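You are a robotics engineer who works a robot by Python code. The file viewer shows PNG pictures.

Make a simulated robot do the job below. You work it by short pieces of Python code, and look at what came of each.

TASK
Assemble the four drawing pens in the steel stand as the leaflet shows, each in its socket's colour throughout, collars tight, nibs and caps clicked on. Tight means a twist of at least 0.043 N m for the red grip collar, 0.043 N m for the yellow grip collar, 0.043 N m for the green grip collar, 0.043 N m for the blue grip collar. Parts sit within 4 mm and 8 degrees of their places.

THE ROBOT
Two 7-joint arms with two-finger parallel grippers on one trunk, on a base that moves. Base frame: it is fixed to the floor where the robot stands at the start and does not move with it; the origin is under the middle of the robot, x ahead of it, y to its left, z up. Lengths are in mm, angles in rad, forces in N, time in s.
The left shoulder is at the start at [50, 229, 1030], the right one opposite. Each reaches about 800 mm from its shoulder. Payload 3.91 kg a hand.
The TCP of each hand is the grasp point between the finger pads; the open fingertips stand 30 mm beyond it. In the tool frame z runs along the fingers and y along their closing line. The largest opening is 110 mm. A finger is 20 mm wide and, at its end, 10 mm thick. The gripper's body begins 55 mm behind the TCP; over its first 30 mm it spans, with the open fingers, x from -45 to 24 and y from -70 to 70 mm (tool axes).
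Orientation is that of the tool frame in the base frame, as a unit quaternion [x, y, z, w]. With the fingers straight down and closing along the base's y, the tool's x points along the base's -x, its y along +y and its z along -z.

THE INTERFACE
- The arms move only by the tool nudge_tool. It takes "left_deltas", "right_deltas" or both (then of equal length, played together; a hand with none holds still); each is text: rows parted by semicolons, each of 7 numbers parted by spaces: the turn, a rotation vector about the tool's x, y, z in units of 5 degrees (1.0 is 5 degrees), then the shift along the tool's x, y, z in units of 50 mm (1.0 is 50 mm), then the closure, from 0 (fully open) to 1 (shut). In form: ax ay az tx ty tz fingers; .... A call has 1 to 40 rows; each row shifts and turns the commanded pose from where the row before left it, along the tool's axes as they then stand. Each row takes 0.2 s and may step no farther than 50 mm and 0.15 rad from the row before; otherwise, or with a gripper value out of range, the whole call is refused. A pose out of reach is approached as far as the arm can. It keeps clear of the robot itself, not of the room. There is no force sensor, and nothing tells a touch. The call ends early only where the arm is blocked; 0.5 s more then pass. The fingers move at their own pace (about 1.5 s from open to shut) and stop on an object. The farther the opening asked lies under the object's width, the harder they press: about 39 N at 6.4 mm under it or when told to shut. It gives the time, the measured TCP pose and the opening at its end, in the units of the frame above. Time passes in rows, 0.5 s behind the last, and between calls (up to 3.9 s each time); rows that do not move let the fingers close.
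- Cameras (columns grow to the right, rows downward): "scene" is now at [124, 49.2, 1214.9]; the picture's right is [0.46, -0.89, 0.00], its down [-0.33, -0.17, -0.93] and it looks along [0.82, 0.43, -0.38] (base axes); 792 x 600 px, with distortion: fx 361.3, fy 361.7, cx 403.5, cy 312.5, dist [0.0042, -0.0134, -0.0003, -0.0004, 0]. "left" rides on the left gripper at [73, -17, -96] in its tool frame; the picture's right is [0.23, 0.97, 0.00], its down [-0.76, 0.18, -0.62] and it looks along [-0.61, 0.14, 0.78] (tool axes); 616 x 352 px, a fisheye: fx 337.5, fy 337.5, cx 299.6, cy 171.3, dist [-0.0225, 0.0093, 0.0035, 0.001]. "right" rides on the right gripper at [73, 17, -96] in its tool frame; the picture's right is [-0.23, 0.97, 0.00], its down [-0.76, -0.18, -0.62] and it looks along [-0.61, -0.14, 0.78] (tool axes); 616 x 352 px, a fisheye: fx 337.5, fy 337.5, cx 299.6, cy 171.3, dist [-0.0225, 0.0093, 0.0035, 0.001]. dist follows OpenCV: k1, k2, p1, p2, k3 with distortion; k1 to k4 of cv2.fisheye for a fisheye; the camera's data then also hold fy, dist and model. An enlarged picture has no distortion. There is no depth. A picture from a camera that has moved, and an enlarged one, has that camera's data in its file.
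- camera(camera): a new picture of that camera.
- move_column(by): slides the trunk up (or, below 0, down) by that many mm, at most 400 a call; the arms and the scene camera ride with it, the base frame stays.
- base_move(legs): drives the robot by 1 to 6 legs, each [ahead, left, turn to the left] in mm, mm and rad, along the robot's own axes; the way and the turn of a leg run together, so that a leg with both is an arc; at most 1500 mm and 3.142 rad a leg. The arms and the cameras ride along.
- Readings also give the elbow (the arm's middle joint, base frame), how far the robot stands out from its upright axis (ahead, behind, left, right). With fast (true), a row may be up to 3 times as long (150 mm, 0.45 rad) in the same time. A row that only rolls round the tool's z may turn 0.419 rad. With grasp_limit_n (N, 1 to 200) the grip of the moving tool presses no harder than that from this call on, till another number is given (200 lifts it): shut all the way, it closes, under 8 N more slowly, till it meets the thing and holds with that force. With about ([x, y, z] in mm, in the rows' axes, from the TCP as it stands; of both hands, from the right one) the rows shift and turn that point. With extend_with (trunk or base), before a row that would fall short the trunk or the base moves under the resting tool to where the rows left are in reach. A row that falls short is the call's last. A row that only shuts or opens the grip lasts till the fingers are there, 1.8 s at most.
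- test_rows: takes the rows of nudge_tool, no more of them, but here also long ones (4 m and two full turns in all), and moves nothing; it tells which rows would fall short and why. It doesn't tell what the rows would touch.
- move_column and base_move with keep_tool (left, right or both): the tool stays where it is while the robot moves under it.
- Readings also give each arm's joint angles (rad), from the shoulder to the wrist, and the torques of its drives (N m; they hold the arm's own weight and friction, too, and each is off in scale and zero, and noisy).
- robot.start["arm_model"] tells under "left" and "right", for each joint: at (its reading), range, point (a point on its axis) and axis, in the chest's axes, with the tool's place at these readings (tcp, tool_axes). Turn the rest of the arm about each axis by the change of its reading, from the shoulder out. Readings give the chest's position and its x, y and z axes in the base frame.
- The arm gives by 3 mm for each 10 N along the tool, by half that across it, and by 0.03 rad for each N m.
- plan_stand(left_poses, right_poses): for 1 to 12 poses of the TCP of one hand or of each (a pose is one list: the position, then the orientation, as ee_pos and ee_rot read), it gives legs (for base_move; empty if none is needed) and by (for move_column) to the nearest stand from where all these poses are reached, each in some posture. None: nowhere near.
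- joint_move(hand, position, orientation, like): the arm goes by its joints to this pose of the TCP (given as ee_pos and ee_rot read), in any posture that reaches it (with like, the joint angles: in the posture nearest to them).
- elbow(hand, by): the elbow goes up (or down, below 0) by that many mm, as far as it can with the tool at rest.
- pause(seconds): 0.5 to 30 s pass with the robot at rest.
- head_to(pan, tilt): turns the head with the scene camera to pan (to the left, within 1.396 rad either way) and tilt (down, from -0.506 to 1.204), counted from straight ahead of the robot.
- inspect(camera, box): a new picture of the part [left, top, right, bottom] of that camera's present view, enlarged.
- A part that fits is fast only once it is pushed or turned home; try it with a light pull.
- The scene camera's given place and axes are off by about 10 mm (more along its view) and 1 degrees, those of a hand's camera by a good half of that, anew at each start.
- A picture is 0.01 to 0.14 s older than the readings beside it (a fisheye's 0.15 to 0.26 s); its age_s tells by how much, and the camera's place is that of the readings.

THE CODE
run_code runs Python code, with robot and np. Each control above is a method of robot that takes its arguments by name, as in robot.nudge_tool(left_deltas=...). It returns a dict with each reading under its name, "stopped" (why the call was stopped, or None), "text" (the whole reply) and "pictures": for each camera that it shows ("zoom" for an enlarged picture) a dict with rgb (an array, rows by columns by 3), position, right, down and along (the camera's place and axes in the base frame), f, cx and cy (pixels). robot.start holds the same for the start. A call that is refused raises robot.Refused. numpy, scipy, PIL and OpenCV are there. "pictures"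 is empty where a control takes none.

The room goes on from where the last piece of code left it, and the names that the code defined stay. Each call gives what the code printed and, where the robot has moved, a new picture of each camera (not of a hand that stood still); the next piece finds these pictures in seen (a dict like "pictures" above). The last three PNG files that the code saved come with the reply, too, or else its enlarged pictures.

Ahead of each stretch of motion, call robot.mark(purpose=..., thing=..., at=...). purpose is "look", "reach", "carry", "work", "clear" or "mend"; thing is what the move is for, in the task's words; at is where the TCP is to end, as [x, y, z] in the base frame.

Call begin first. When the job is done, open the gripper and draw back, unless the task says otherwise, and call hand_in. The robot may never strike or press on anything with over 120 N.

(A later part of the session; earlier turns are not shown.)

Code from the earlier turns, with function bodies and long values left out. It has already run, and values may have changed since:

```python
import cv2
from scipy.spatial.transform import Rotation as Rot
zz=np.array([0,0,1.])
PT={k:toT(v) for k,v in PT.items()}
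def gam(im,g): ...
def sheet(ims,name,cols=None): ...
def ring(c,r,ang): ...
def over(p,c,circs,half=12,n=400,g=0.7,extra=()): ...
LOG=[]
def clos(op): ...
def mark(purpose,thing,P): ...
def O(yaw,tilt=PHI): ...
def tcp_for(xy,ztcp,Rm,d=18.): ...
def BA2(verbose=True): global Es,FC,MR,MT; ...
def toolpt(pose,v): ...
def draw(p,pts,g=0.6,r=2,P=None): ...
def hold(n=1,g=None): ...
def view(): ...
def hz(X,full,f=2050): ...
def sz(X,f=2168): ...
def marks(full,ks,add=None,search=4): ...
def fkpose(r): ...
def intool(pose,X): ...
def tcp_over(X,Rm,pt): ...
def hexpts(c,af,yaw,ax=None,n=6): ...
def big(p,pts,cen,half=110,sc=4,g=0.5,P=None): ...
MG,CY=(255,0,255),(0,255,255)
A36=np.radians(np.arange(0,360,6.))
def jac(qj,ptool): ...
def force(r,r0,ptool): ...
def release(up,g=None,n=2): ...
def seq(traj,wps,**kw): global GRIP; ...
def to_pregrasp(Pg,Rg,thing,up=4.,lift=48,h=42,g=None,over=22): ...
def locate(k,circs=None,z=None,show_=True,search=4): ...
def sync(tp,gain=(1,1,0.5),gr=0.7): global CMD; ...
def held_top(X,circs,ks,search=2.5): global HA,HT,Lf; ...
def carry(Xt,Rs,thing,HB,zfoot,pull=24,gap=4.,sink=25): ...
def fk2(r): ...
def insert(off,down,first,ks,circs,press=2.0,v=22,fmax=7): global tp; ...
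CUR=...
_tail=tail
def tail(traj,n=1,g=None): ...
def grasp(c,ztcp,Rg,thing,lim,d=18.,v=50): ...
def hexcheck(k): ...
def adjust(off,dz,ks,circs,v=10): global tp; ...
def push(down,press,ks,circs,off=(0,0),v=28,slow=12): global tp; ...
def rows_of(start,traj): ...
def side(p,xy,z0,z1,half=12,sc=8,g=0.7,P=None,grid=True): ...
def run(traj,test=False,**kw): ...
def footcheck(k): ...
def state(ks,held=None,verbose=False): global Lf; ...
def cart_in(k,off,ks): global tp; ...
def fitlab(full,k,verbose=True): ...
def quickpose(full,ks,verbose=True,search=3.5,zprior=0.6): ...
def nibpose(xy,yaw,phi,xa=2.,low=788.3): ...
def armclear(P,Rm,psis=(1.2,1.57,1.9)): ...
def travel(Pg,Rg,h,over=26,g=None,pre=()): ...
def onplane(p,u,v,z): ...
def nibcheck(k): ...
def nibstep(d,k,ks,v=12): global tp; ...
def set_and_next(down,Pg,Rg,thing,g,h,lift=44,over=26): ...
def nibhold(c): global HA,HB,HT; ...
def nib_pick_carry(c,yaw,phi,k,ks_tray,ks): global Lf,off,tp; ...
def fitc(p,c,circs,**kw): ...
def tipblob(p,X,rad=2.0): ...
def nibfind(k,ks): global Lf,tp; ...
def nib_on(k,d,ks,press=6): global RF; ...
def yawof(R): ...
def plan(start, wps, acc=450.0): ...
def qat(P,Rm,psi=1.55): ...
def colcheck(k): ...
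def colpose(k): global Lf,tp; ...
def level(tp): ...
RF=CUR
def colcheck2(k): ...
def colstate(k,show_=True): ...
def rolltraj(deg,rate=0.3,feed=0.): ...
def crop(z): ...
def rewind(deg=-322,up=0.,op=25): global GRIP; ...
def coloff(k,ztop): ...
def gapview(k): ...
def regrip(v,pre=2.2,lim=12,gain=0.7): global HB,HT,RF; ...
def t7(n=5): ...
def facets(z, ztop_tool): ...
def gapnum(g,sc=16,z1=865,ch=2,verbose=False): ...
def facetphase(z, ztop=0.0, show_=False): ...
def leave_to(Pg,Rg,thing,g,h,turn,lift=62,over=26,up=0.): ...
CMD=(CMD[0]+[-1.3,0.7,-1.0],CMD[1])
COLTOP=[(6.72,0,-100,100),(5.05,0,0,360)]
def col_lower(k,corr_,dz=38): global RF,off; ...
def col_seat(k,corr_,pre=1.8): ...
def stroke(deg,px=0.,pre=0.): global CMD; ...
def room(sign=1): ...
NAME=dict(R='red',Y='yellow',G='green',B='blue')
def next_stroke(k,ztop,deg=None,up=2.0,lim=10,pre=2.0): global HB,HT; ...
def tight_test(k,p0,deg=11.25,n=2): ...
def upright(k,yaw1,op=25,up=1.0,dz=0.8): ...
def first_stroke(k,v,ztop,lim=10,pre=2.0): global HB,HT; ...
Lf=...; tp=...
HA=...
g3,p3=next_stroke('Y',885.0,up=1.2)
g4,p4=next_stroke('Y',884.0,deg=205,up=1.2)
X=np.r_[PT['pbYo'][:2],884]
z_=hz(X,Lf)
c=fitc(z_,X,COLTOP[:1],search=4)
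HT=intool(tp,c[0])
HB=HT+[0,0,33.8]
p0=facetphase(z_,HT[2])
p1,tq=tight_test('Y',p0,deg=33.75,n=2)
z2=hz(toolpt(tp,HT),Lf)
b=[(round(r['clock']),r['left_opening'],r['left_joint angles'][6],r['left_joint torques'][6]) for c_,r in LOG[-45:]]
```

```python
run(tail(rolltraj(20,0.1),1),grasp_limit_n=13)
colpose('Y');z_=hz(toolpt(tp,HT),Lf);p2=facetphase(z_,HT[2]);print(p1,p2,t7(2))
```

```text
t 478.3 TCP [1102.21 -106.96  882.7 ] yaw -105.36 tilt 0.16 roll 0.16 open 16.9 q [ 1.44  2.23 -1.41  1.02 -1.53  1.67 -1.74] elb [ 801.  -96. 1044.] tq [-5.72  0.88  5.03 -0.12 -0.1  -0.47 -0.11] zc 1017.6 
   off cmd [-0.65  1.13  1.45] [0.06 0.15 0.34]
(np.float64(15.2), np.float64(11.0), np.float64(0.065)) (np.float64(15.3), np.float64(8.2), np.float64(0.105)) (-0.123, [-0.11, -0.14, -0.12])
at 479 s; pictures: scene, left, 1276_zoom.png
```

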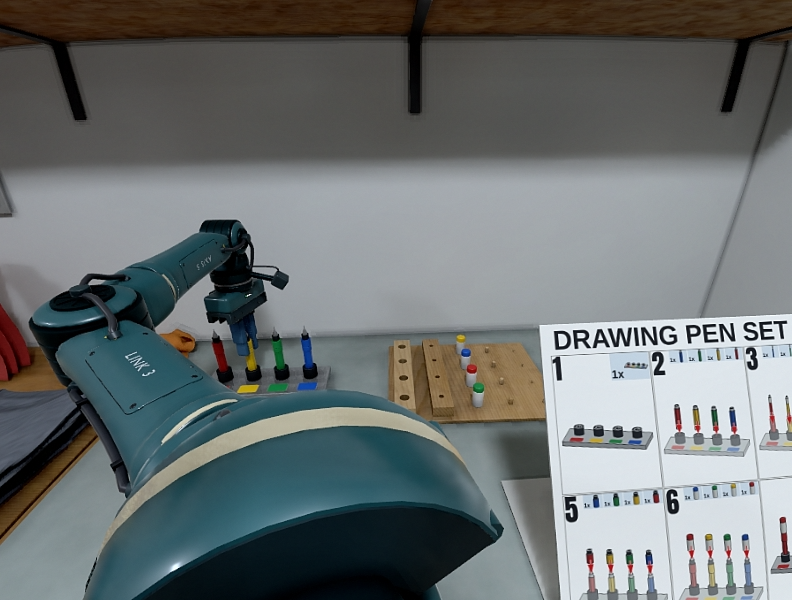

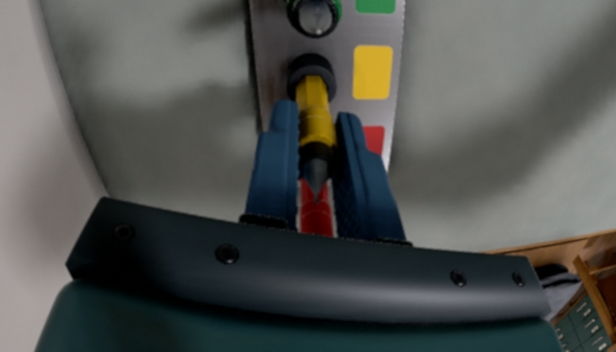

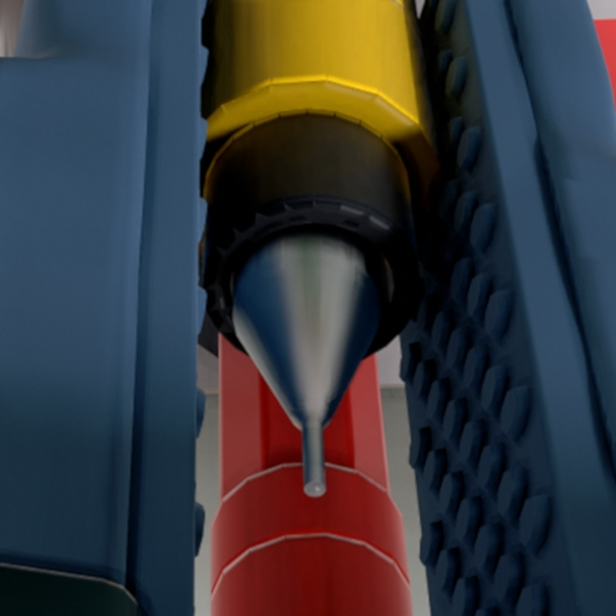

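```python
TC=0.3;ZC=826.
Rk=O(-10,TC);Pg=tcp_for(PT['capRo'],ZC,Rk,18)
print(armclear(Pg,Rk),armclear(Pg+[0,0,68],Rk))
r=leave_to(Pg,Rk,'red cap',clos(27),42,95,up=0.5)
if r is not None:
    Lf=view();tp=quickpose(Lf,['capY','capB','capR'],True)
    c=locate('capR',search=4)
```

```text
[(1.2, 195, array([ 0.24,  1.81, -0.54,  1.7 , -1.66,  1.14,  1.25])), (1.57, 199, array([ 1.89,  1.68, -1.93,  1.7 , -1.89,  1.42,  1.19])), (1.9, 200, array([-0.29,  1.28,  0.49,  1.7 , -2.1 ,  1.65,  1.08]))] [(1.2, 197, array([ 0.24,  1.92, -0.43,  1.69, -1.53,  1.24,  1.18])), (1.57, 197, array([ 0.96,  1.7 , -0.88,  1.69, -1.76,  1.52,  1.16])), (1.9, 195, array([-0.32,  1.39,  0.63,  1.69, -1.99,  1.76,  1.08]))]
t 480.0 TCP [1102.52 -105.57  880.8 ] yaw -105.93 tilt 0.16 roll 0.16 open 26.9 q [ 1.44  2.23 -1.41  1.02 -1.53  1.67 -1.75] elb [ 801.  -96. 1044.] tq [-5.33  1.66  4.24  0.26  0.   -0.1  -0.04] zc 1017.6 
   off cmd [-0.34  2.53 -0.95] [ 0.06  0.15 -0.23]
t 484.4 TCP [1041.8  -532.99  867.7 ] yaw -10.17 tilt 17.27 roll -0.00 open 26.9 q [ 0.99  1.71 -0.98  1.71 -1.77  1.46  1.17] elb [ 895. -233. 1048.] tq [ 5.2   6.58  5.61 -0.15 -0.23 -0.1  -0.04] zc 1024.4 
   off cmd [-0.88  2.08 -0.3 ] [-0.01 -0.08 -0.17]
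   capY [-1.67  3.41  0.  ] [8.78] 0.37 BAD
   capB [-0.2   0.11  0.  ] [9.11] 0.37 BAD
   capR [0.23 0.38 0.  ] [9.24] 1.0 
pose fix [-0.22 -0.37  0.03] n 1 res 0.0 | true-cmd [-1.51  1.66 -0.35] [-0.02 -0.1  -0.2 ]
found capR [1047.93 -535.99  826.52] moved [0. 0. 0.] [9.25] 1.0
at 484 s; pictures: scene, left, a.png
```

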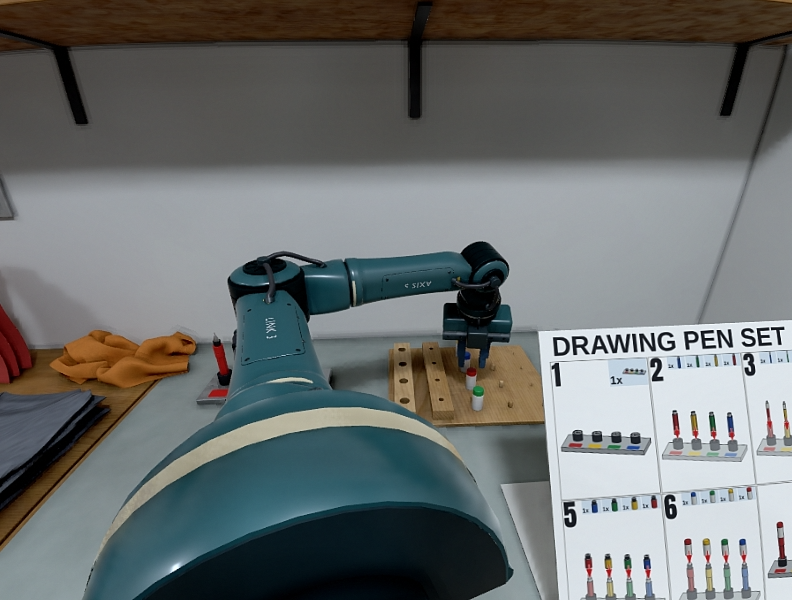

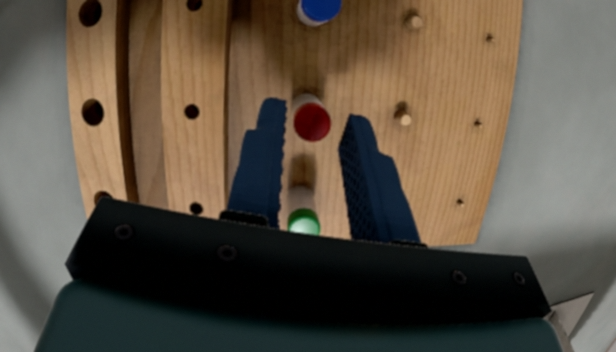

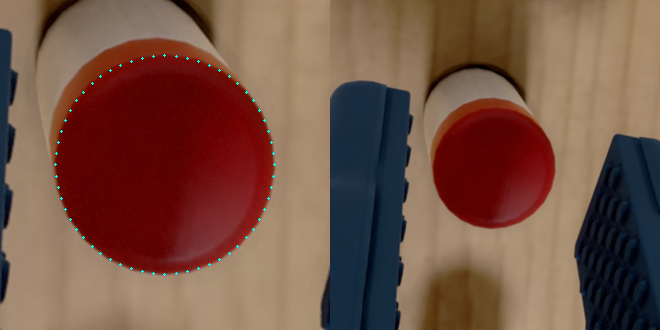

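```python
sync(tp);cC=c.copy()
CAPTOP=[(9.27,0,-85,85)]
r=grasp(cC,ZC,Rk,'red cap',30,d=18)
p,cc_=held_top(cC,CAPTOP,[])
print(Lf['tool'][0]-CMD[0],HA)
zs=sz(cC-[0,0,15],3300)
sheet([over(p,cc_[0],[(r_,)+x[1:] for r_,x in zip(cc_[1],CAPTOP)],14,400),cv2.resize(gam(p['rgb'],0.7),(400,400),interpolation=cv2.INTER_AREA),side(zs,cC,780,835,22,7)],'a.png')
```

```text
t 486.9 TCP [1042.54 -534.98  826.1 ] yaw -9.69 tilt 17.18 roll -0.06 open 18.1 q [ 0.93  1.69 -1.05  1.7  -1.8   1.33  1.21] elb [ 900. -240. 1045.] tq [ 5.49  6.51  5.71 -0.33 -0.28 -0.04 -0.01] zc 1024.4 
   off cmd [-0.15  0.09  0.1 ] [ 0.06 -0.    0.31]
held [1047.33 -535.68  826.52] moved [-0.6  0.3  0. ] [9.47] 0.84 HT [ 4.75 -0.08  1.21]
[-0.2   0.13  0.26] [ 0.3  -0.   -0.96]
at 487 s; pictures: scene, left, a.png
```

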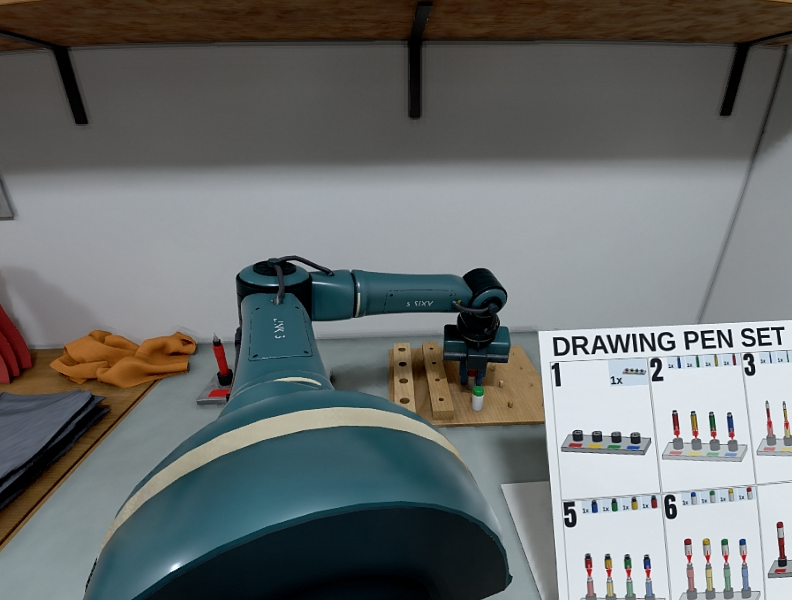

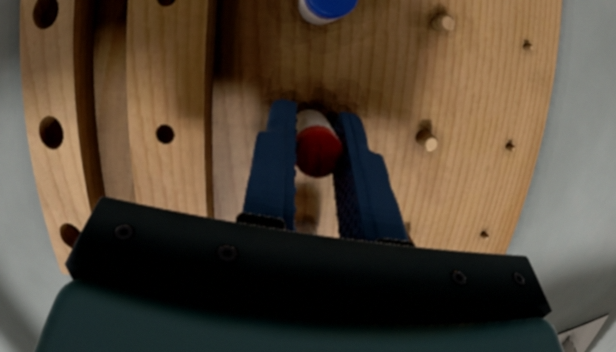

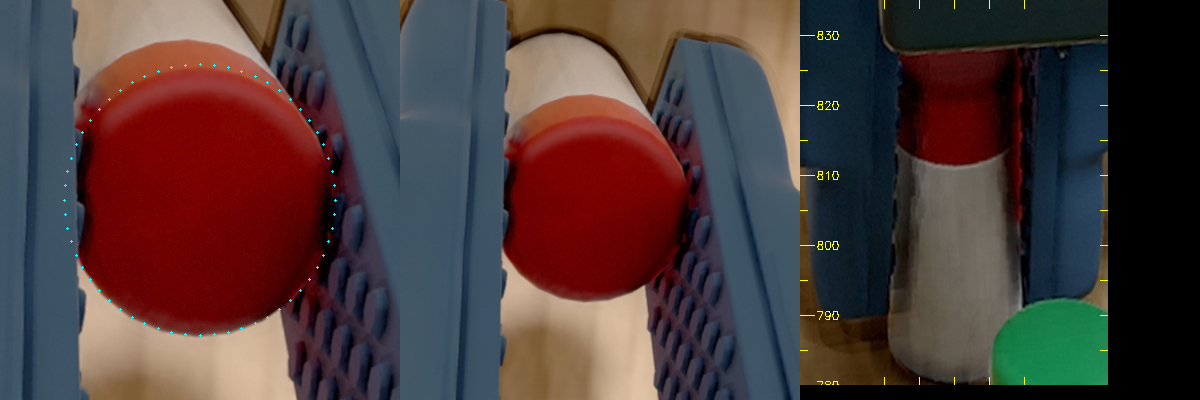

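```python
CAPTOP=[(9.27,0,-60,60),(9.27,0,125,235)]
def cap_held(c):
    global HT,HB,HA,Lf
    Lf=view();t=Lf['tool'];p=hz(c-[0,0,12],Lf,1800);a=fitc(p,c,CAPTOP,search=2.5);HT=intool(t,a[0]);HA=t[1].T@zz;HB=HT-40*HA
    b=fitc(p,a[0]-[0,0,40],[(9.3,0,130,230)],search=0.8)
    print('top',a[0]-c,a[2],'HT',HT,'HB',HB,'foot fit',b[0]-(a[0]-[0,0,40]),b[2]);return p,a
p,a=cap_held(cC)
def capcheck(k,z0=868,z1=925):
    X=PT['pb'+k+'o'];bot=toolpt(tp,HB);S=PT['sk'+k+'o'];N=np.r_[X[:2],884.];C=np.r_[X[:2],874.]
    z=hz((bot+S)/2+[0,0,15],Lf,1600);zs=sz(X+[0,0,35],3300)
    t=fitc(z,S,[(13.75,0,100,260)],search=1.8);b=fitc(z,bot,[(9.3,0,130,230)],search=0.8);tt=fitc(z,toolpt(tp,HT),CAPTOP,search=0.8)
    cf=fitc(z,np.r_[X[:2]+(t[0]-S)[:2],850.],[(8.8,0,130,230)],search=0.9)
    print('foot - neck top',bot-N,'socket fit',t[0]-S,t[2],'collar foot fit',cf[0][:2]-X[:2],cf[2],'foot fit',b[0]-bot,b[2],'top slip',tt[0]-toolpt(tp,HT),'=> off',(b[0]-t[0])[:2],(b[0]-cf[0])[:2])
    pts=[(ring(b[0],9.3,A36),MG),(ring(cf[0],8.85,A36),CY),(ring(cf[0]+[0,0,24],8.85,A36),(0,255,0)),(ring(t[0],13.7,A36),CY)]
    sheet([big(z,pts,(bot+S)/2+[0,0,10],200,1.2),side(zs,X,z0,z1,25,8)],'a.png');return (b[0]-t[0])[:2]
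Rs=O(24,TC)
r=carry(np.r_[PT['pbRo'][:2]+[1.0,-1.0],895],Rs,'red cap',HB,922,pull=20,gap=4,sink=25)
colpose('R');print(tp[0]-CMD[0],np.degrees(Rot.from_matrix(level(tp)).as_rotvec()));off=capcheck('R')
```

```text
top [-0.81  0.11  0.  ] 0.5 HT [4.59 0.15 1.15] HB [-7.25  0.2  39.36] foot fit [0.05 0.22 0.  ] 0.76
t 492.4 TCP [1097.16  -53.79  940.4 ] yaw 24.08 tilt 17.31 roll 0.01 open 17.9 q [ 1.41  2.44 -1.31  1.22 -1.66  1.5   0.52] elb [ 750.  -62. 1066.] tq [-7.42  1.39  5.11 -0.14 -0.09 -0.23  0.01] zc 1023.8 
   off cmd [-0.89  0.34  1.65] [ 0.04 -0.11  0.08]
[-1.47  0.63  1.55] [0.14 0.11 0.  ]
foot - neck top [-0.4  -0.41 16.56] socket fit [1.   1.48 0.  ] 0.53 collar foot fit [1.65 2.05] 0.4 foot fit [0.01 0.29 0.  ] 0.68 top slip [-0.11  0.44  0.  ] => off [-1.39 -1.6 ] [-2.04 -2.17]
at 492 s; pictures: scene, left, a.png
```

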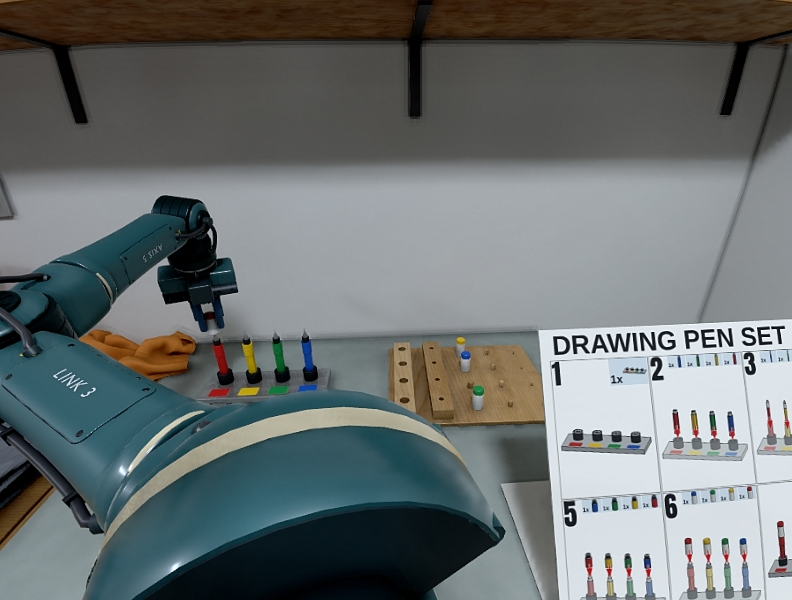

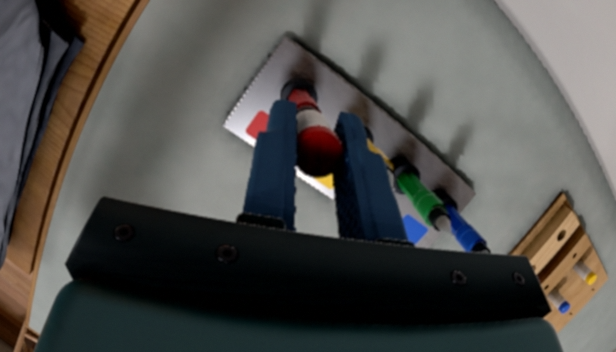

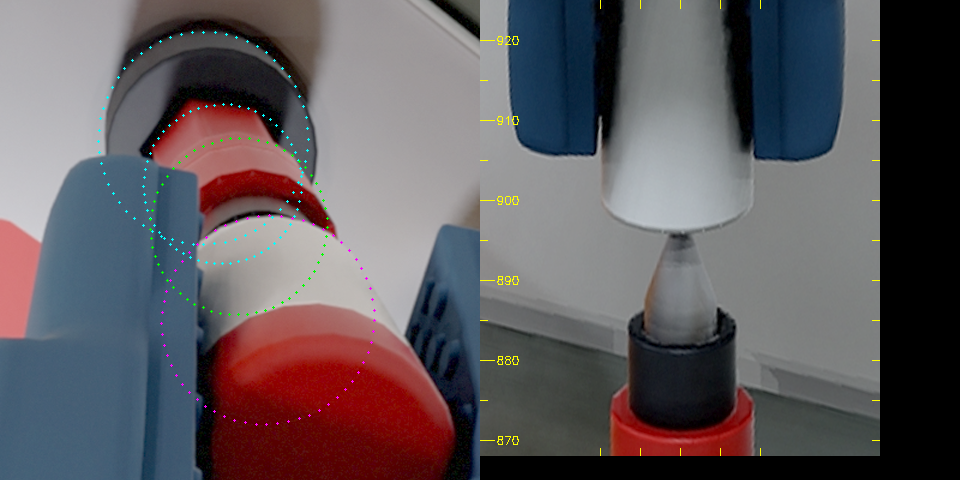

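```python
def capcheck(k,z0=868,z1=925,search=2.0):
    X=PT['pb'+k+'o'];bot=toolpt(tp,HB);S=PT['sk'+k+'o'];N=np.r_[X[:2],884.];C=np.r_[X[:2],874.]
    z=hz(C+[0,0,0],Lf,2050);zs=sz(X+[0,0,35],3300)
    t=fitc(z,S,[(13.75,0,110,250),(13.75,-20.8,130,230)],search=search);b=fitc(z,bot,[(9.3,0,130,230)],search=0.8)
    cf=fitc(z,C,[(8.75,0,120,240),(8.8,-15.3,130,230)],search=search)
    print('foot - neck top',bot-N,'socket fit',(t[0]-S)[:2],t[2],'collar fit',cf[0][:2]-X[:2],cf[2],'foot fit',(b[0]-bot)[:2],b[2],'=> off',(b[0]-t[0])[:2],(b[0]-cf[0])[:2])
    pts=[(ring(b[0],9.3,A36),MG),(ring(cf[0]-[0,0,15.3],8.8,A36),CY),(ring(cf[0],8.75,A36),(0,255,0)),(ring(cf[0]+[0,0,10],6.72,A36),(255,255,0)),(ring(t[0],13.7,A36),CY)]
    sheet([big(z,pts,C-[0,0,8],200,1.5),side(zs,X,z0,z1,22,10)],'a.png');return (b[0]-cf[0])[:2]
off=capcheck('R')
```

```text
foot - neck top [-0.4  -0.41 16.56] socket fit [ 0.09 -0.6 ] 0.63 collar fit [-0.04 -0.83] 0.55 foot fit [-0.04  0.3 ] 0.76 => off [-0.53  0.49] [-0.39  0.72]
at 492 s; pictures: a.png
```

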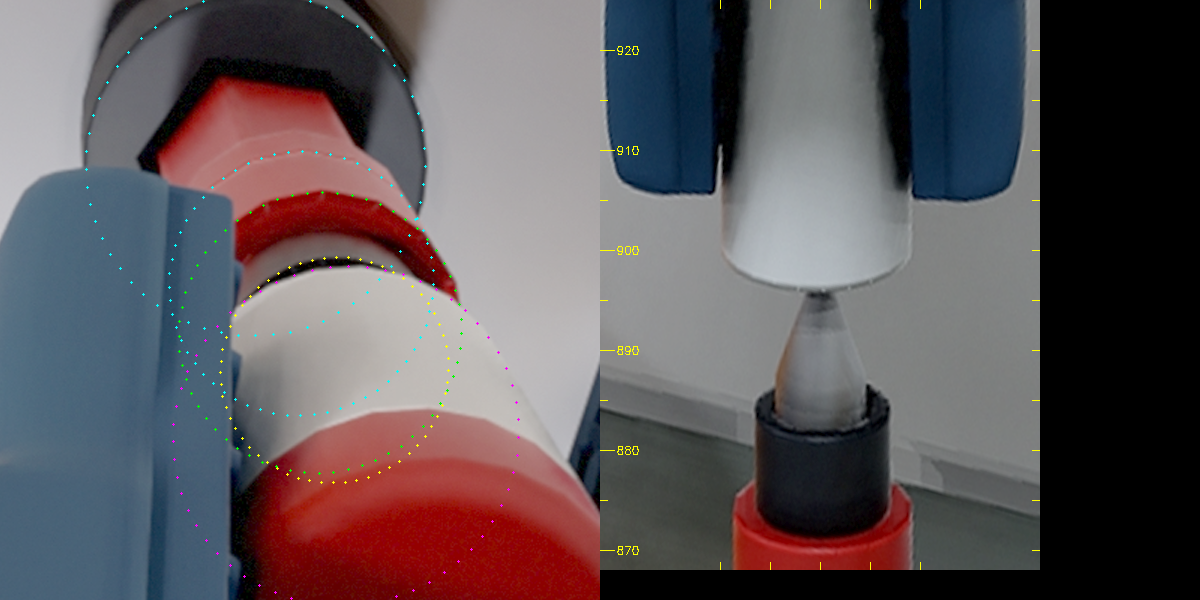

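```python
def cap_lower(k,corr_,zfoot=886.8):
    global RF,off
    dR=level(tp);Rn_=dR@CMD[1];P1=CMD[0]+(CMD[1]@HB-Rn_@HB)+[corr_[0],corr_[1],0];dz=toolpt(tp,HB)[2]-zfoot
    run(tail(plan(CMD,[dict(P=P1-[0,0,min(6,dz/2)],R=Rn_,v=20),dict(P=P1-[0,0,dz],v=18)]),1));RF=CUR
    colpose(k);print(tp[0]-CMD[0],np.degrees(Rot.from_matrix(level(tp)).as_rotvec()));off=capcheck(k,860,915)
cap_lower('R',(0.3,-0.5))
```

```text
t 493.9 TCP [1099.27  -55.2   926.2 ] yaw 24.08 tilt 17.31 roll 0.01 open 17.9 q [ 1.43  2.44 -1.35  1.24 -1.66  1.47  0.54] elb [ 751.  -60. 1058.] tq [-7.31  1.61  5.46 -0.22 -0.13 -0.22 -0.02] zc 1023.8 
   off cmd [ 0.84 -0.48  1.21] [-0.1  -0.22  0.08]
[ 0.52 -0.28  0.75] [0.06 0.18 0.  ]
foot - neck top [ 2.02 -1.86  2.01] socket fit [0.8  0.35] 0.68 collar fit [ 0.74 -0.19] 0.4 foot fit [-0.07  0.27] 0.76 => off [ 1.15 -1.94] [ 1.21 -1.4 ]
at 494 s; pictures: scene, left, a.png
```

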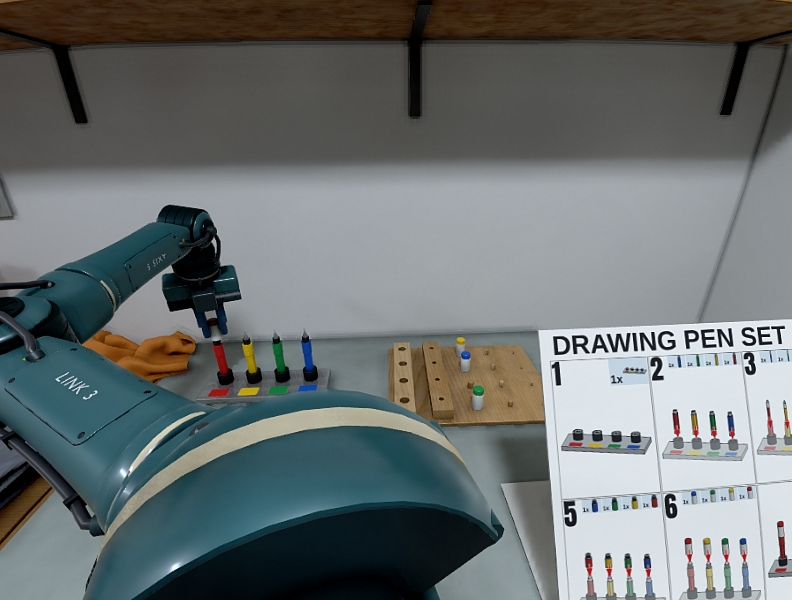

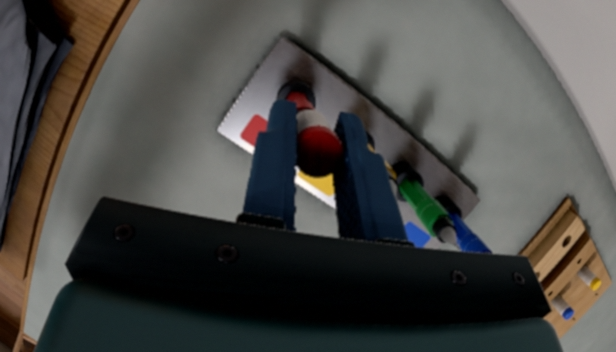

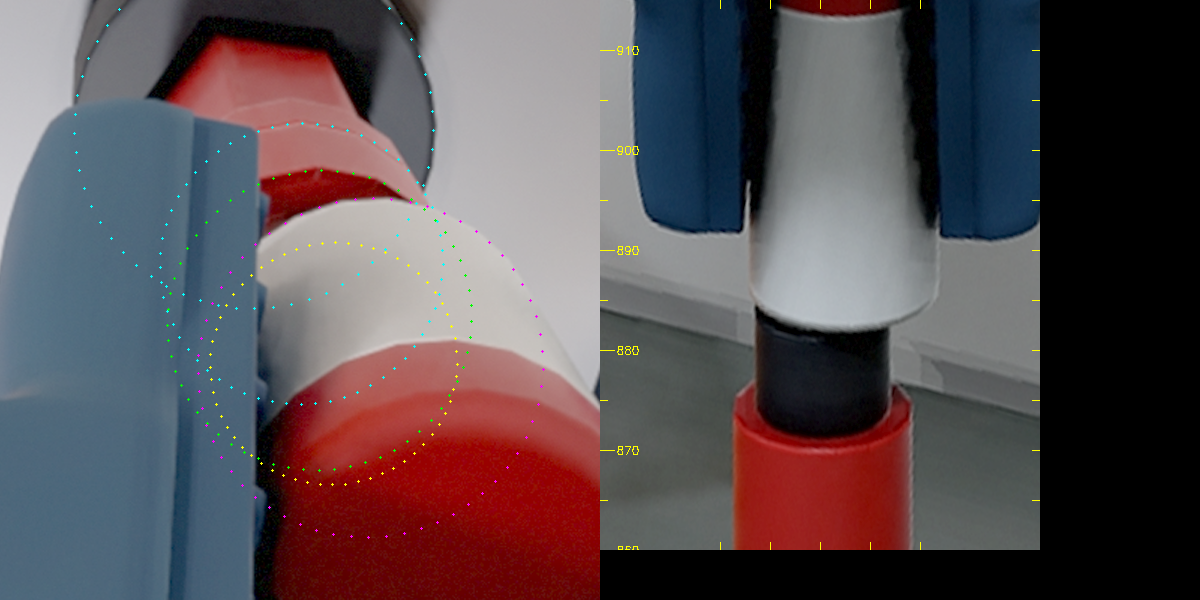

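```python
def cap_shift(k,d,dz=0.5):
    global RF,off
    run(tail(plan(CMD,[dict(P=CMD[0]+[d[0],d[1],-dz],v=8)]),1));RF=CUR
    colpose(k);print(tp[0]-CMD[0]);off=capcheck(k,860,915)
cap_shift('R',(-0.9,1.3),0.4)
```

```text
t 494.8 TCP [1097.6   -54.76  925.3 ] yaw 24.08 tilt 17.31 roll 0.01 open 17.9 q [ 1.43  2.44 -1.35  1.24 -1.66  1.47  0.54] elb [ 749.  -63. 1058.] tq [-7.46  0.77  5.44 -0.24 -0.12 -0.25  0.  ] zc 1023.8 
   off cmd [ 0.07 -1.34  0.71] [-0.1  -0.22  0.08]
[ 0.01 -0.93  0.81]
foot - neck top [ 0.54 -1.21  1.66] socket fit [ 1.29 -0.25] 0.65 collar fit [ 1.23 -0.54] 0.53 foot fit [-0.02  0.23] 0.72 => off [-0.77 -0.74] [-0.71 -0.44]
at 495 s; pictures: scene, a.png
```

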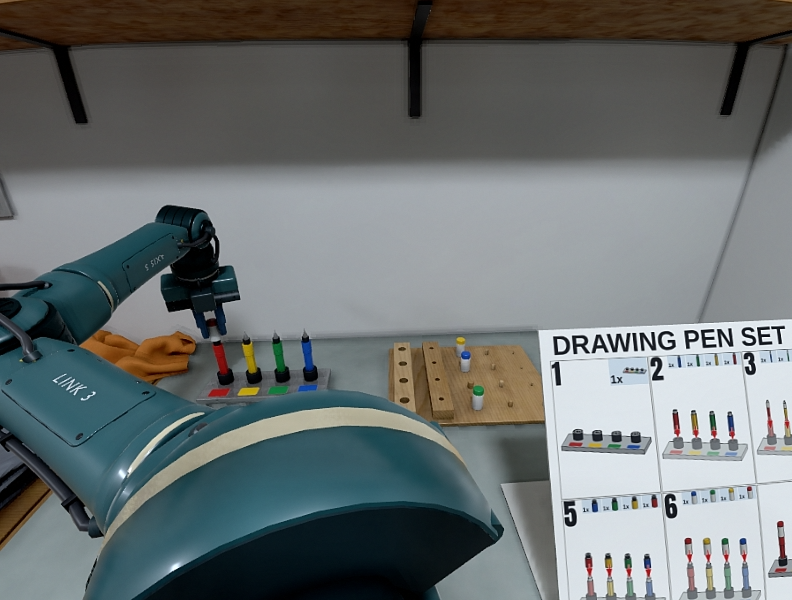

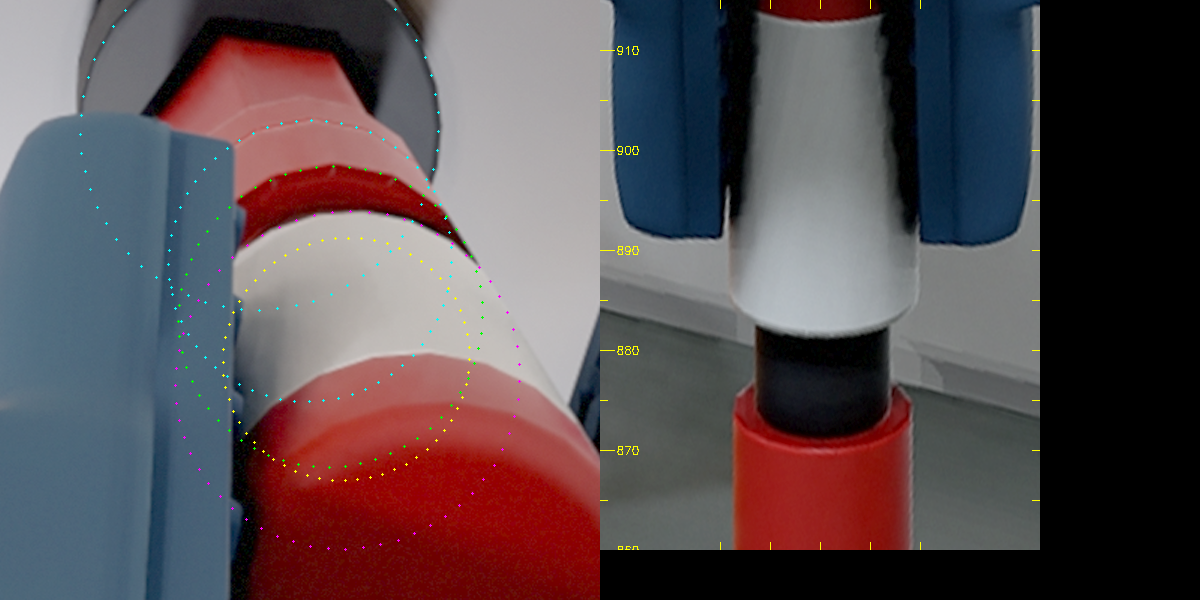

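```python
def cap_state(k):
    colpose(k);F=force(CUR,RF,HB);X=toolpt(tp,HT);z=hz(X-[0,0,18],Lf,1800);c=fitc(z,X,CAPTOP,search=0.8)
    print('F',F,'read-cmd',tp[0]-CMD[0],'top slip',intool(tp,c[0])-HT,c[2],'foot z',round(toolpt(tp,HB)[2],2))
    zs=sz(PT['pb'+k+'o']+[0,0,25],3300);return F,side(zs,PT['pb'+k+'o'],840,915,20,8),crop(z)
def cap_push(k,d,dz,v=10):
    mark('work','press the %s cap on'%NAME[k],CMD[0]+[d[0],d[1],-dz])
    w=([dict(P=CMD[0]+[d[0],d[1],-1.0],v=8)] if np.hypot(*d)>0.05 else [])+[dict(P=CMD[0]+[d[0],d[1],-dz],v=v)]
    run(tail(plan(CMD,w),1));return cap_state(k)
F,i1,c1=cap_push('R',(0.4,0.2),12.7);sheet([i1,c1],'a.png')
```

```text
t 496.9 TCP [1096.76  -52.51  914.2 ] yaw 24.07 tilt 17.41 roll 0.06 open 17.9 q [ 1.45  2.45 -1.38  1.25 -1.67  1.45  0.54] elb [ 746.  -59. 1055.] tq [-6.81  1.13  3.66  0.17  0.03 -0.02 -0.01] zc 1023.8 
   off cmd [-1.17  0.72  2.31] [-0.1  -0.34  0.07]
F [ 0.04 -0.1   4.84] read-cmd [-1.26  0.58  2.79] top slip [-0.05 -0.18 -0.02] 0.45 foot z 874.96
at 497 s; pictures: scene, left, a.png
```

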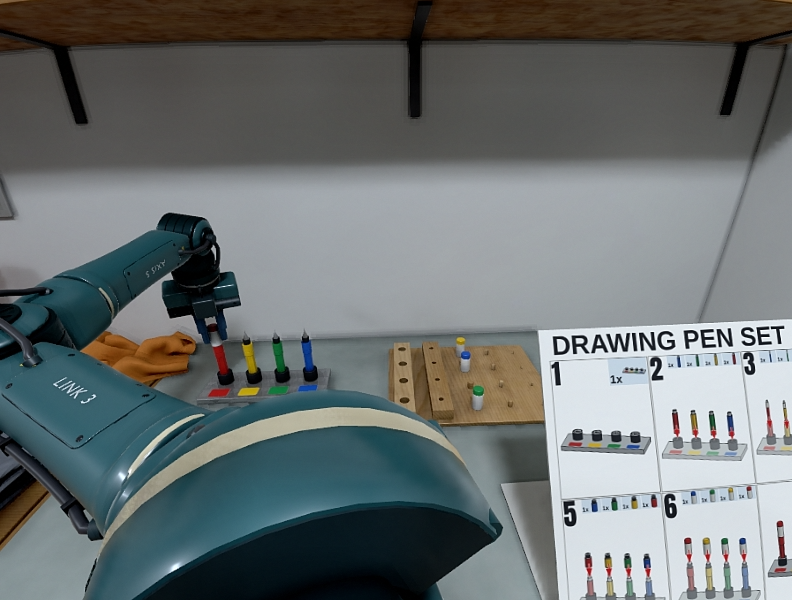

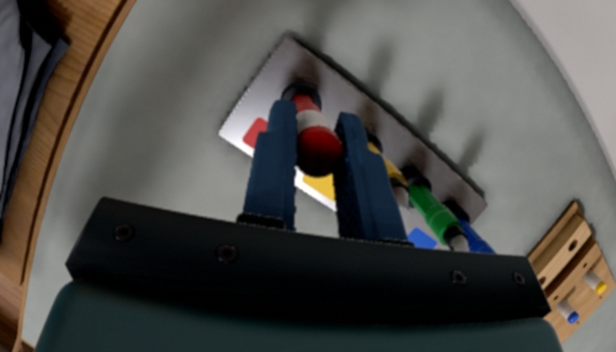

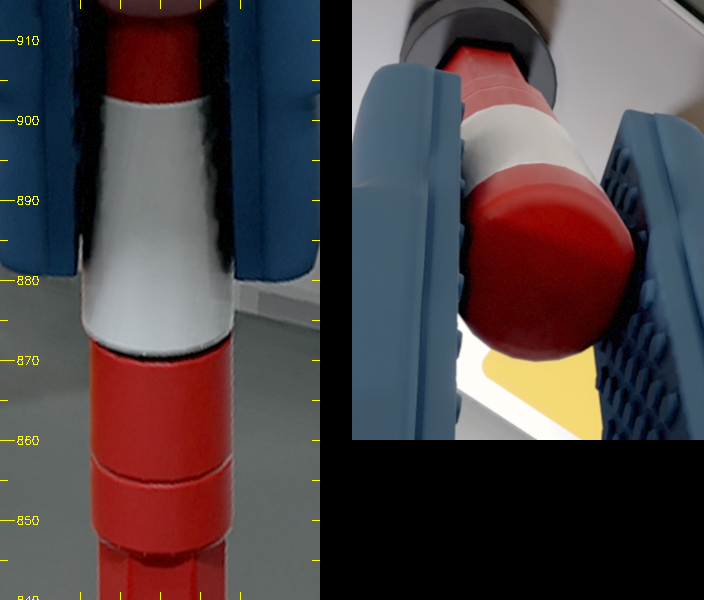

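```python
F,i2,c2=cap_push('R',(0.15,-0.35),4.0,v=8);sheet([i1,i2,c2],'a.png')
```

```text
t 498.2 TCP [1096.34  -53.19  914.6 ] yaw 24.07 tilt 17.66 roll 0.05 open 17.9 q [ 1.45  2.45 -1.39  1.26 -1.67  1.44  0.55] elb [ 747.  -62. 1056.] tq [-6.14  0.6   1.45  0.07  0.26  0.43 -0.02] zc 1022.5 
   off cmd [-1.74  0.38  6.71] [ 0.01 -0.57  0.07]
F [ 0.52 -0.05 11.16] read-cmd [-1.94  0.25  6.65] top slip [-0.04 -0.2  -0.01] 0.48 foot z 874.83
at 498 s; pictures: scene, a.png
```

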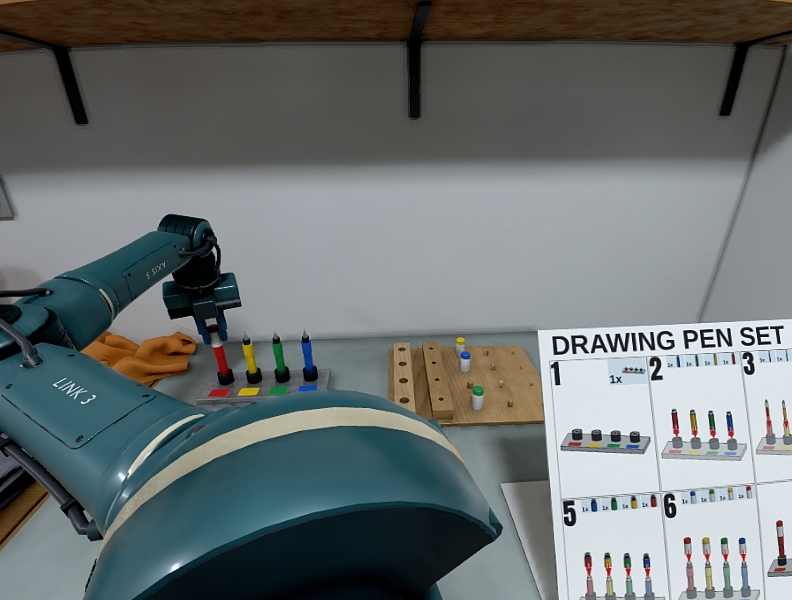

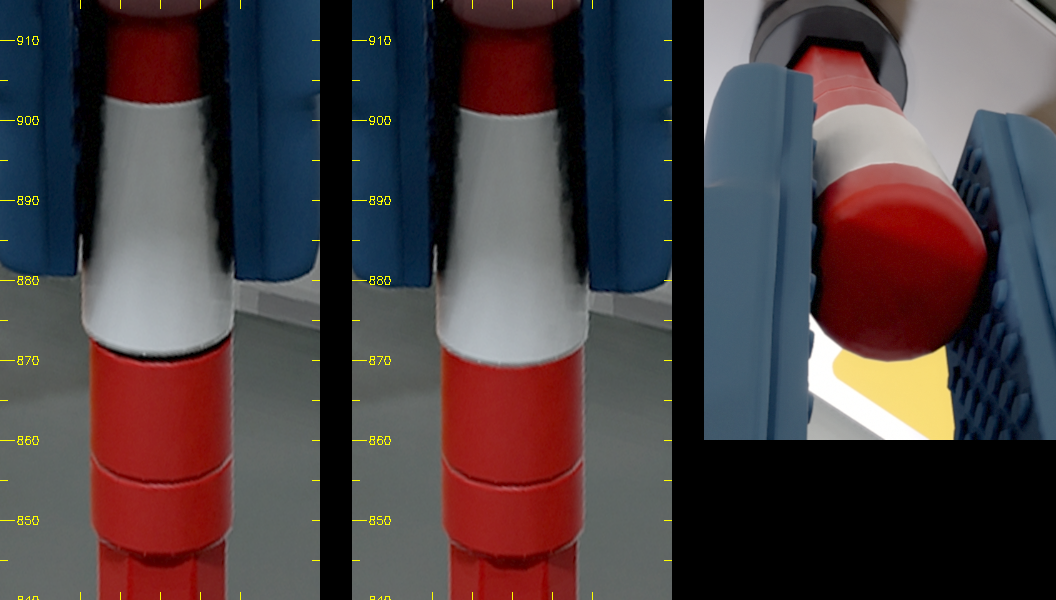

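```python
def cap_pull(k,up):
    mark('work','try the %s cap with a light pull'%NAME[k],CMD[0]+[0,0,up])
    run(tail(plan(CMD,[dict(P=CMD[0]+[0,0,up],v=14)]),1));return cap_state(k)
F,i3,c3=cap_pull('R',8.0);sheet([i2,i3,c3],'a.png')
```

```text
t 499.5 TCP [1097.46  -53.38  916.2 ] yaw 24.05 tilt 16.98 roll -0.14 open 17.9 q [ 1.44  2.44 -1.38  1.24 -1.66  1.45  0.54] elb [ 748.  -62. 1057.] tq [-7.33  1.44  5.31  0.06 -0.11 -0.31  0.  ] zc 1022.7 
   off cmd [-0.62  0.19  0.31] [-0.1   0.13  0.05]
F [-0.14 -0.08  0.11] read-cmd [-0.47  0.16  0.35] top slip [-0.08 -0.21 -0.02] 0.41 foot z 876.49
at 500 s; pictures: scene, left, a.png
```

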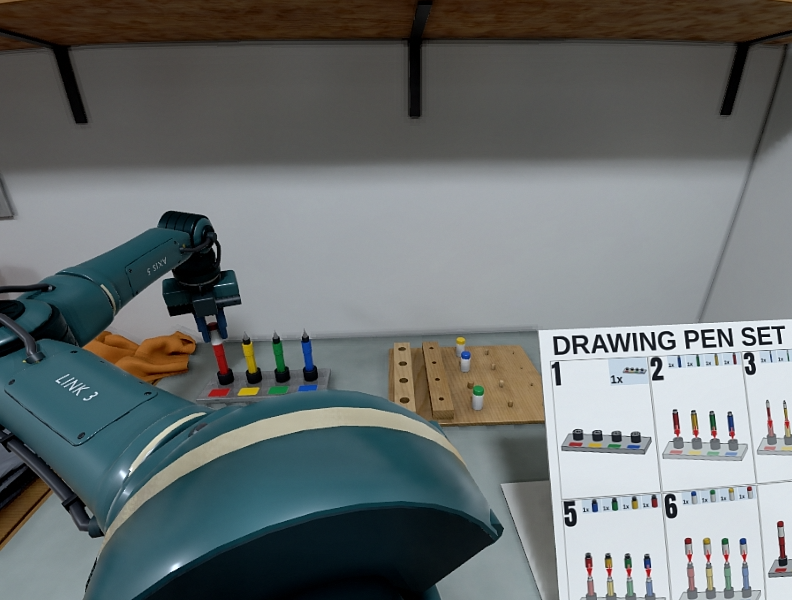

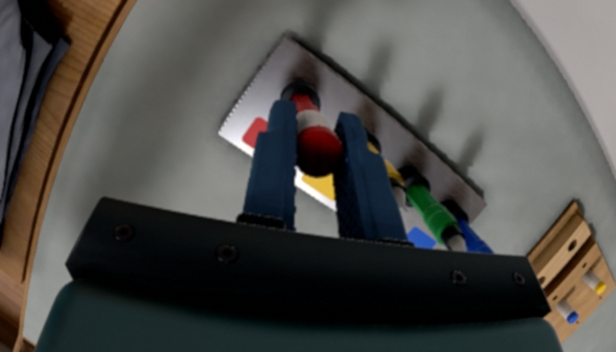

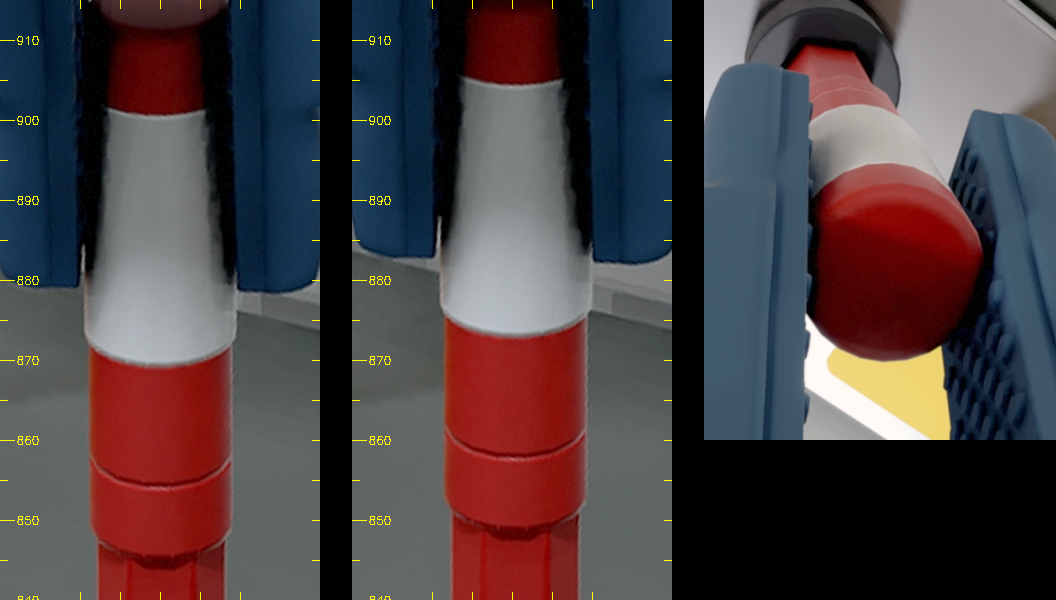

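```python
def cap_next(down,k,yaw=-10):
    global Rk,Lf,tp,c
    mark('work','set the pen back down in its socket',CMD[0]-[0,0,down])
    run(_tail(plan(CMD,[dict(P=CMD[0]-[0,0,down],v=14)]),1))
    Rk=O(yaw,TC);Pg=tcp_for(PT['cap'+k+'o'],ZC,Rk,18)
    r=leave_to(Pg,Rk,'%s cap'%NAME[k],clos(27),42,yaw-np.degrees(yawof(CMD[1])),lift=48)
    if r is not None:
        Lf=view();tp=quickpose(Lf,['cap'+k],True)
        c=locate('cap'+k,search=4)
Pg=tcp_for(PT['capYo'],ZC,O(-10,TC),18);print(armclear(Pg,O(-10,TC)),armclear(Pg+[0,0,68],O(-10,TC)))
cap_next(4.3,'Y')
```

```text
[(1.2, 204, array([-0.76,  1.77,  0.42,  1.08, -1.49,  1.13,  0.79])), (1.57, 208, array([ 1.25,  1.46, -1.28,  1.08, -1.8 ,  1.32,  0.78])), (1.9, 204, array([ 0.56,  1.33, -0.31,  1.08, -2.07,  1.48,  0.72]))] [(1.2, 207, array([-0.47,  1.86,  0.21,  1.07, -1.41,  1.23,  0.75])), (1.57, 208, array([ 2.15,  1.44, -2.11,  1.07, -1.73,  1.42,  0.75])), (1.9, 203, array([ 1.01,  1.4 , -0.68,  1.07, -2.01,  1.58,  0.7 ]))]
t 500.4 TCP [1097.18  -51.6   915.8 ] yaw 24.02 tilt 17.14 roll 0.06 open 17.9 q [ 1.44  2.44 -1.38  1.24 -1.66  1.44  0.54] elb [ 751.  -61. 1058.] tq [-6.53  1.25  3.69  0.23 -0.12 -0.14  0.02] zc 1022.8 
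   off cmd [-0.9   1.98  4.21] [-0.21 -0.09  0.02]
t 501.0 TCP [1097.78  -51.98  913.6 ] yaw 23.92 tilt 17.15 roll 0.04 open 27.0 q [ 1.45  2.45 -1.39  1.25 -1.67  1.44  0.54] elb [ 751.  -59. 1056.] tq [-7.02  0.69  5.57 -0.05 -0.17 -0.23 -0.02] zc 1022.6 
   off cmd [-0.31  1.59  2.01] [-0.19 -0.09 -0.08]
t 505.5 TCP [1162.82 -540.53  868.7 ] yaw -9.70 tilt 16.94 roll -0.09 open 27.0 q [ 1.09  1.43 -0.91  1.07 -1.92  1.48  0.74] elb [ 908. -306. 1015.] tq [ 7.66  6.55  4.7   1.01 -0.21 -0.16  0.01] zc 1033.1 
   off cmd [-0.26 -1.36  0.7 ] [0.13 0.23 0.3 ]
   capY [-1.    0.82  0.  ] [9.29] 1.0 
pose fix [ 0.98 -0.82 -0.05] n 1 res 0.1 | true-cmd [ 0.75 -1.93  0.49] [0.12 0.25 0.36]
found capY [1168.26 -540.12  826.52] moved [-0.06 -0.02  0.  ] [9.27] 0.98
at 506 s; pictures: scene, left, a.png
```

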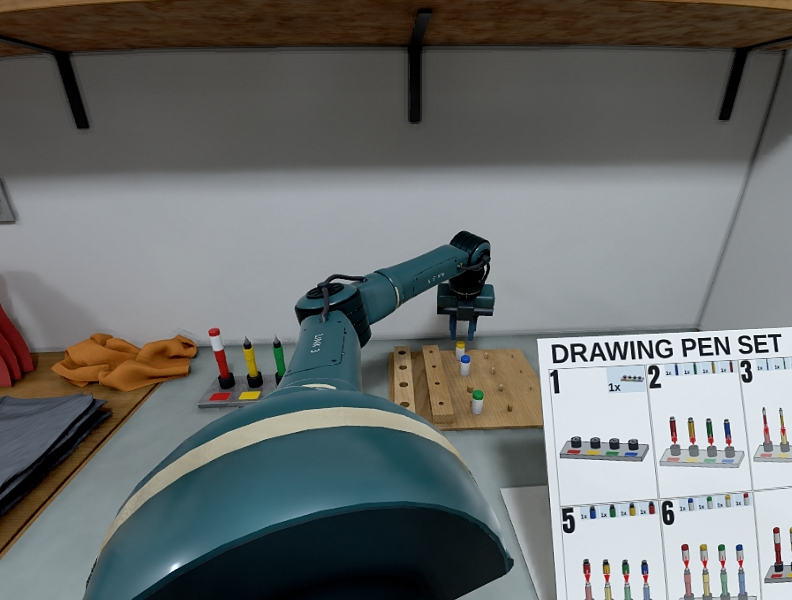

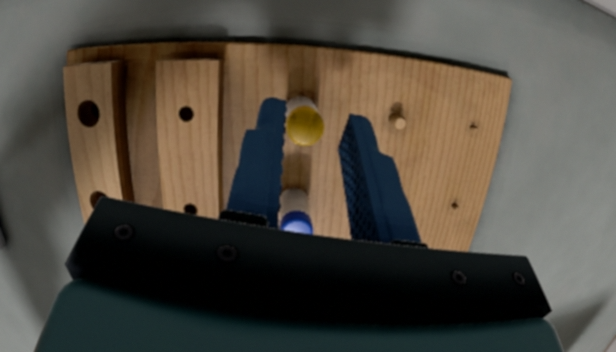

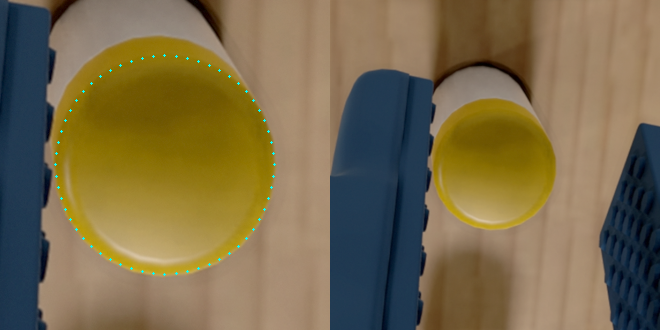

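```python
CAPTOP=[(9.27,0,-80,80)]
def cap_grasp(k):
    global cC
    sync(tp);cC=c.copy();grasp(cC,ZC,Rk,'%s cap'%NAME[k],30,d=18)
    p,a=cap_held(cC);print(Lf['tool'][0]-CMD[0])
    sheet([big(p,[(ring(a[0],9.27,A36),CY),(ring(a[0]-[0,0,40],9.3,A36),MG)],a[0]-[0,0,15],200,1.2)],'a.png')
cap_grasp('Y')
```

```text
t 508.0 TCP [1162.39 -535.72  827.  ] yaw -10.01 tilt 17.43 roll -0.19 open 18.2 q [ 0.97  1.45 -0.95  1.09 -1.85  1.34  0.77] elb [ 910. -300. 1010.] tq [ 7.45  7.73  5.07  0.76 -0.25 -0.15  0.01] zc 1033.1 
   off cmd [-0.63  3.48  1.  ] [ 0.15 -0.27 -0.01]
top [-1.22  2.81  0.  ] 0.72 HT [4.81 0.2  1.73] HB [-7.16  0.3  39.9 ] foot fit [0.3  0.12 0.  ] 0.72
[-0.98  2.97  0.73]
at 508 s; pictures: scene, left, a.png
```

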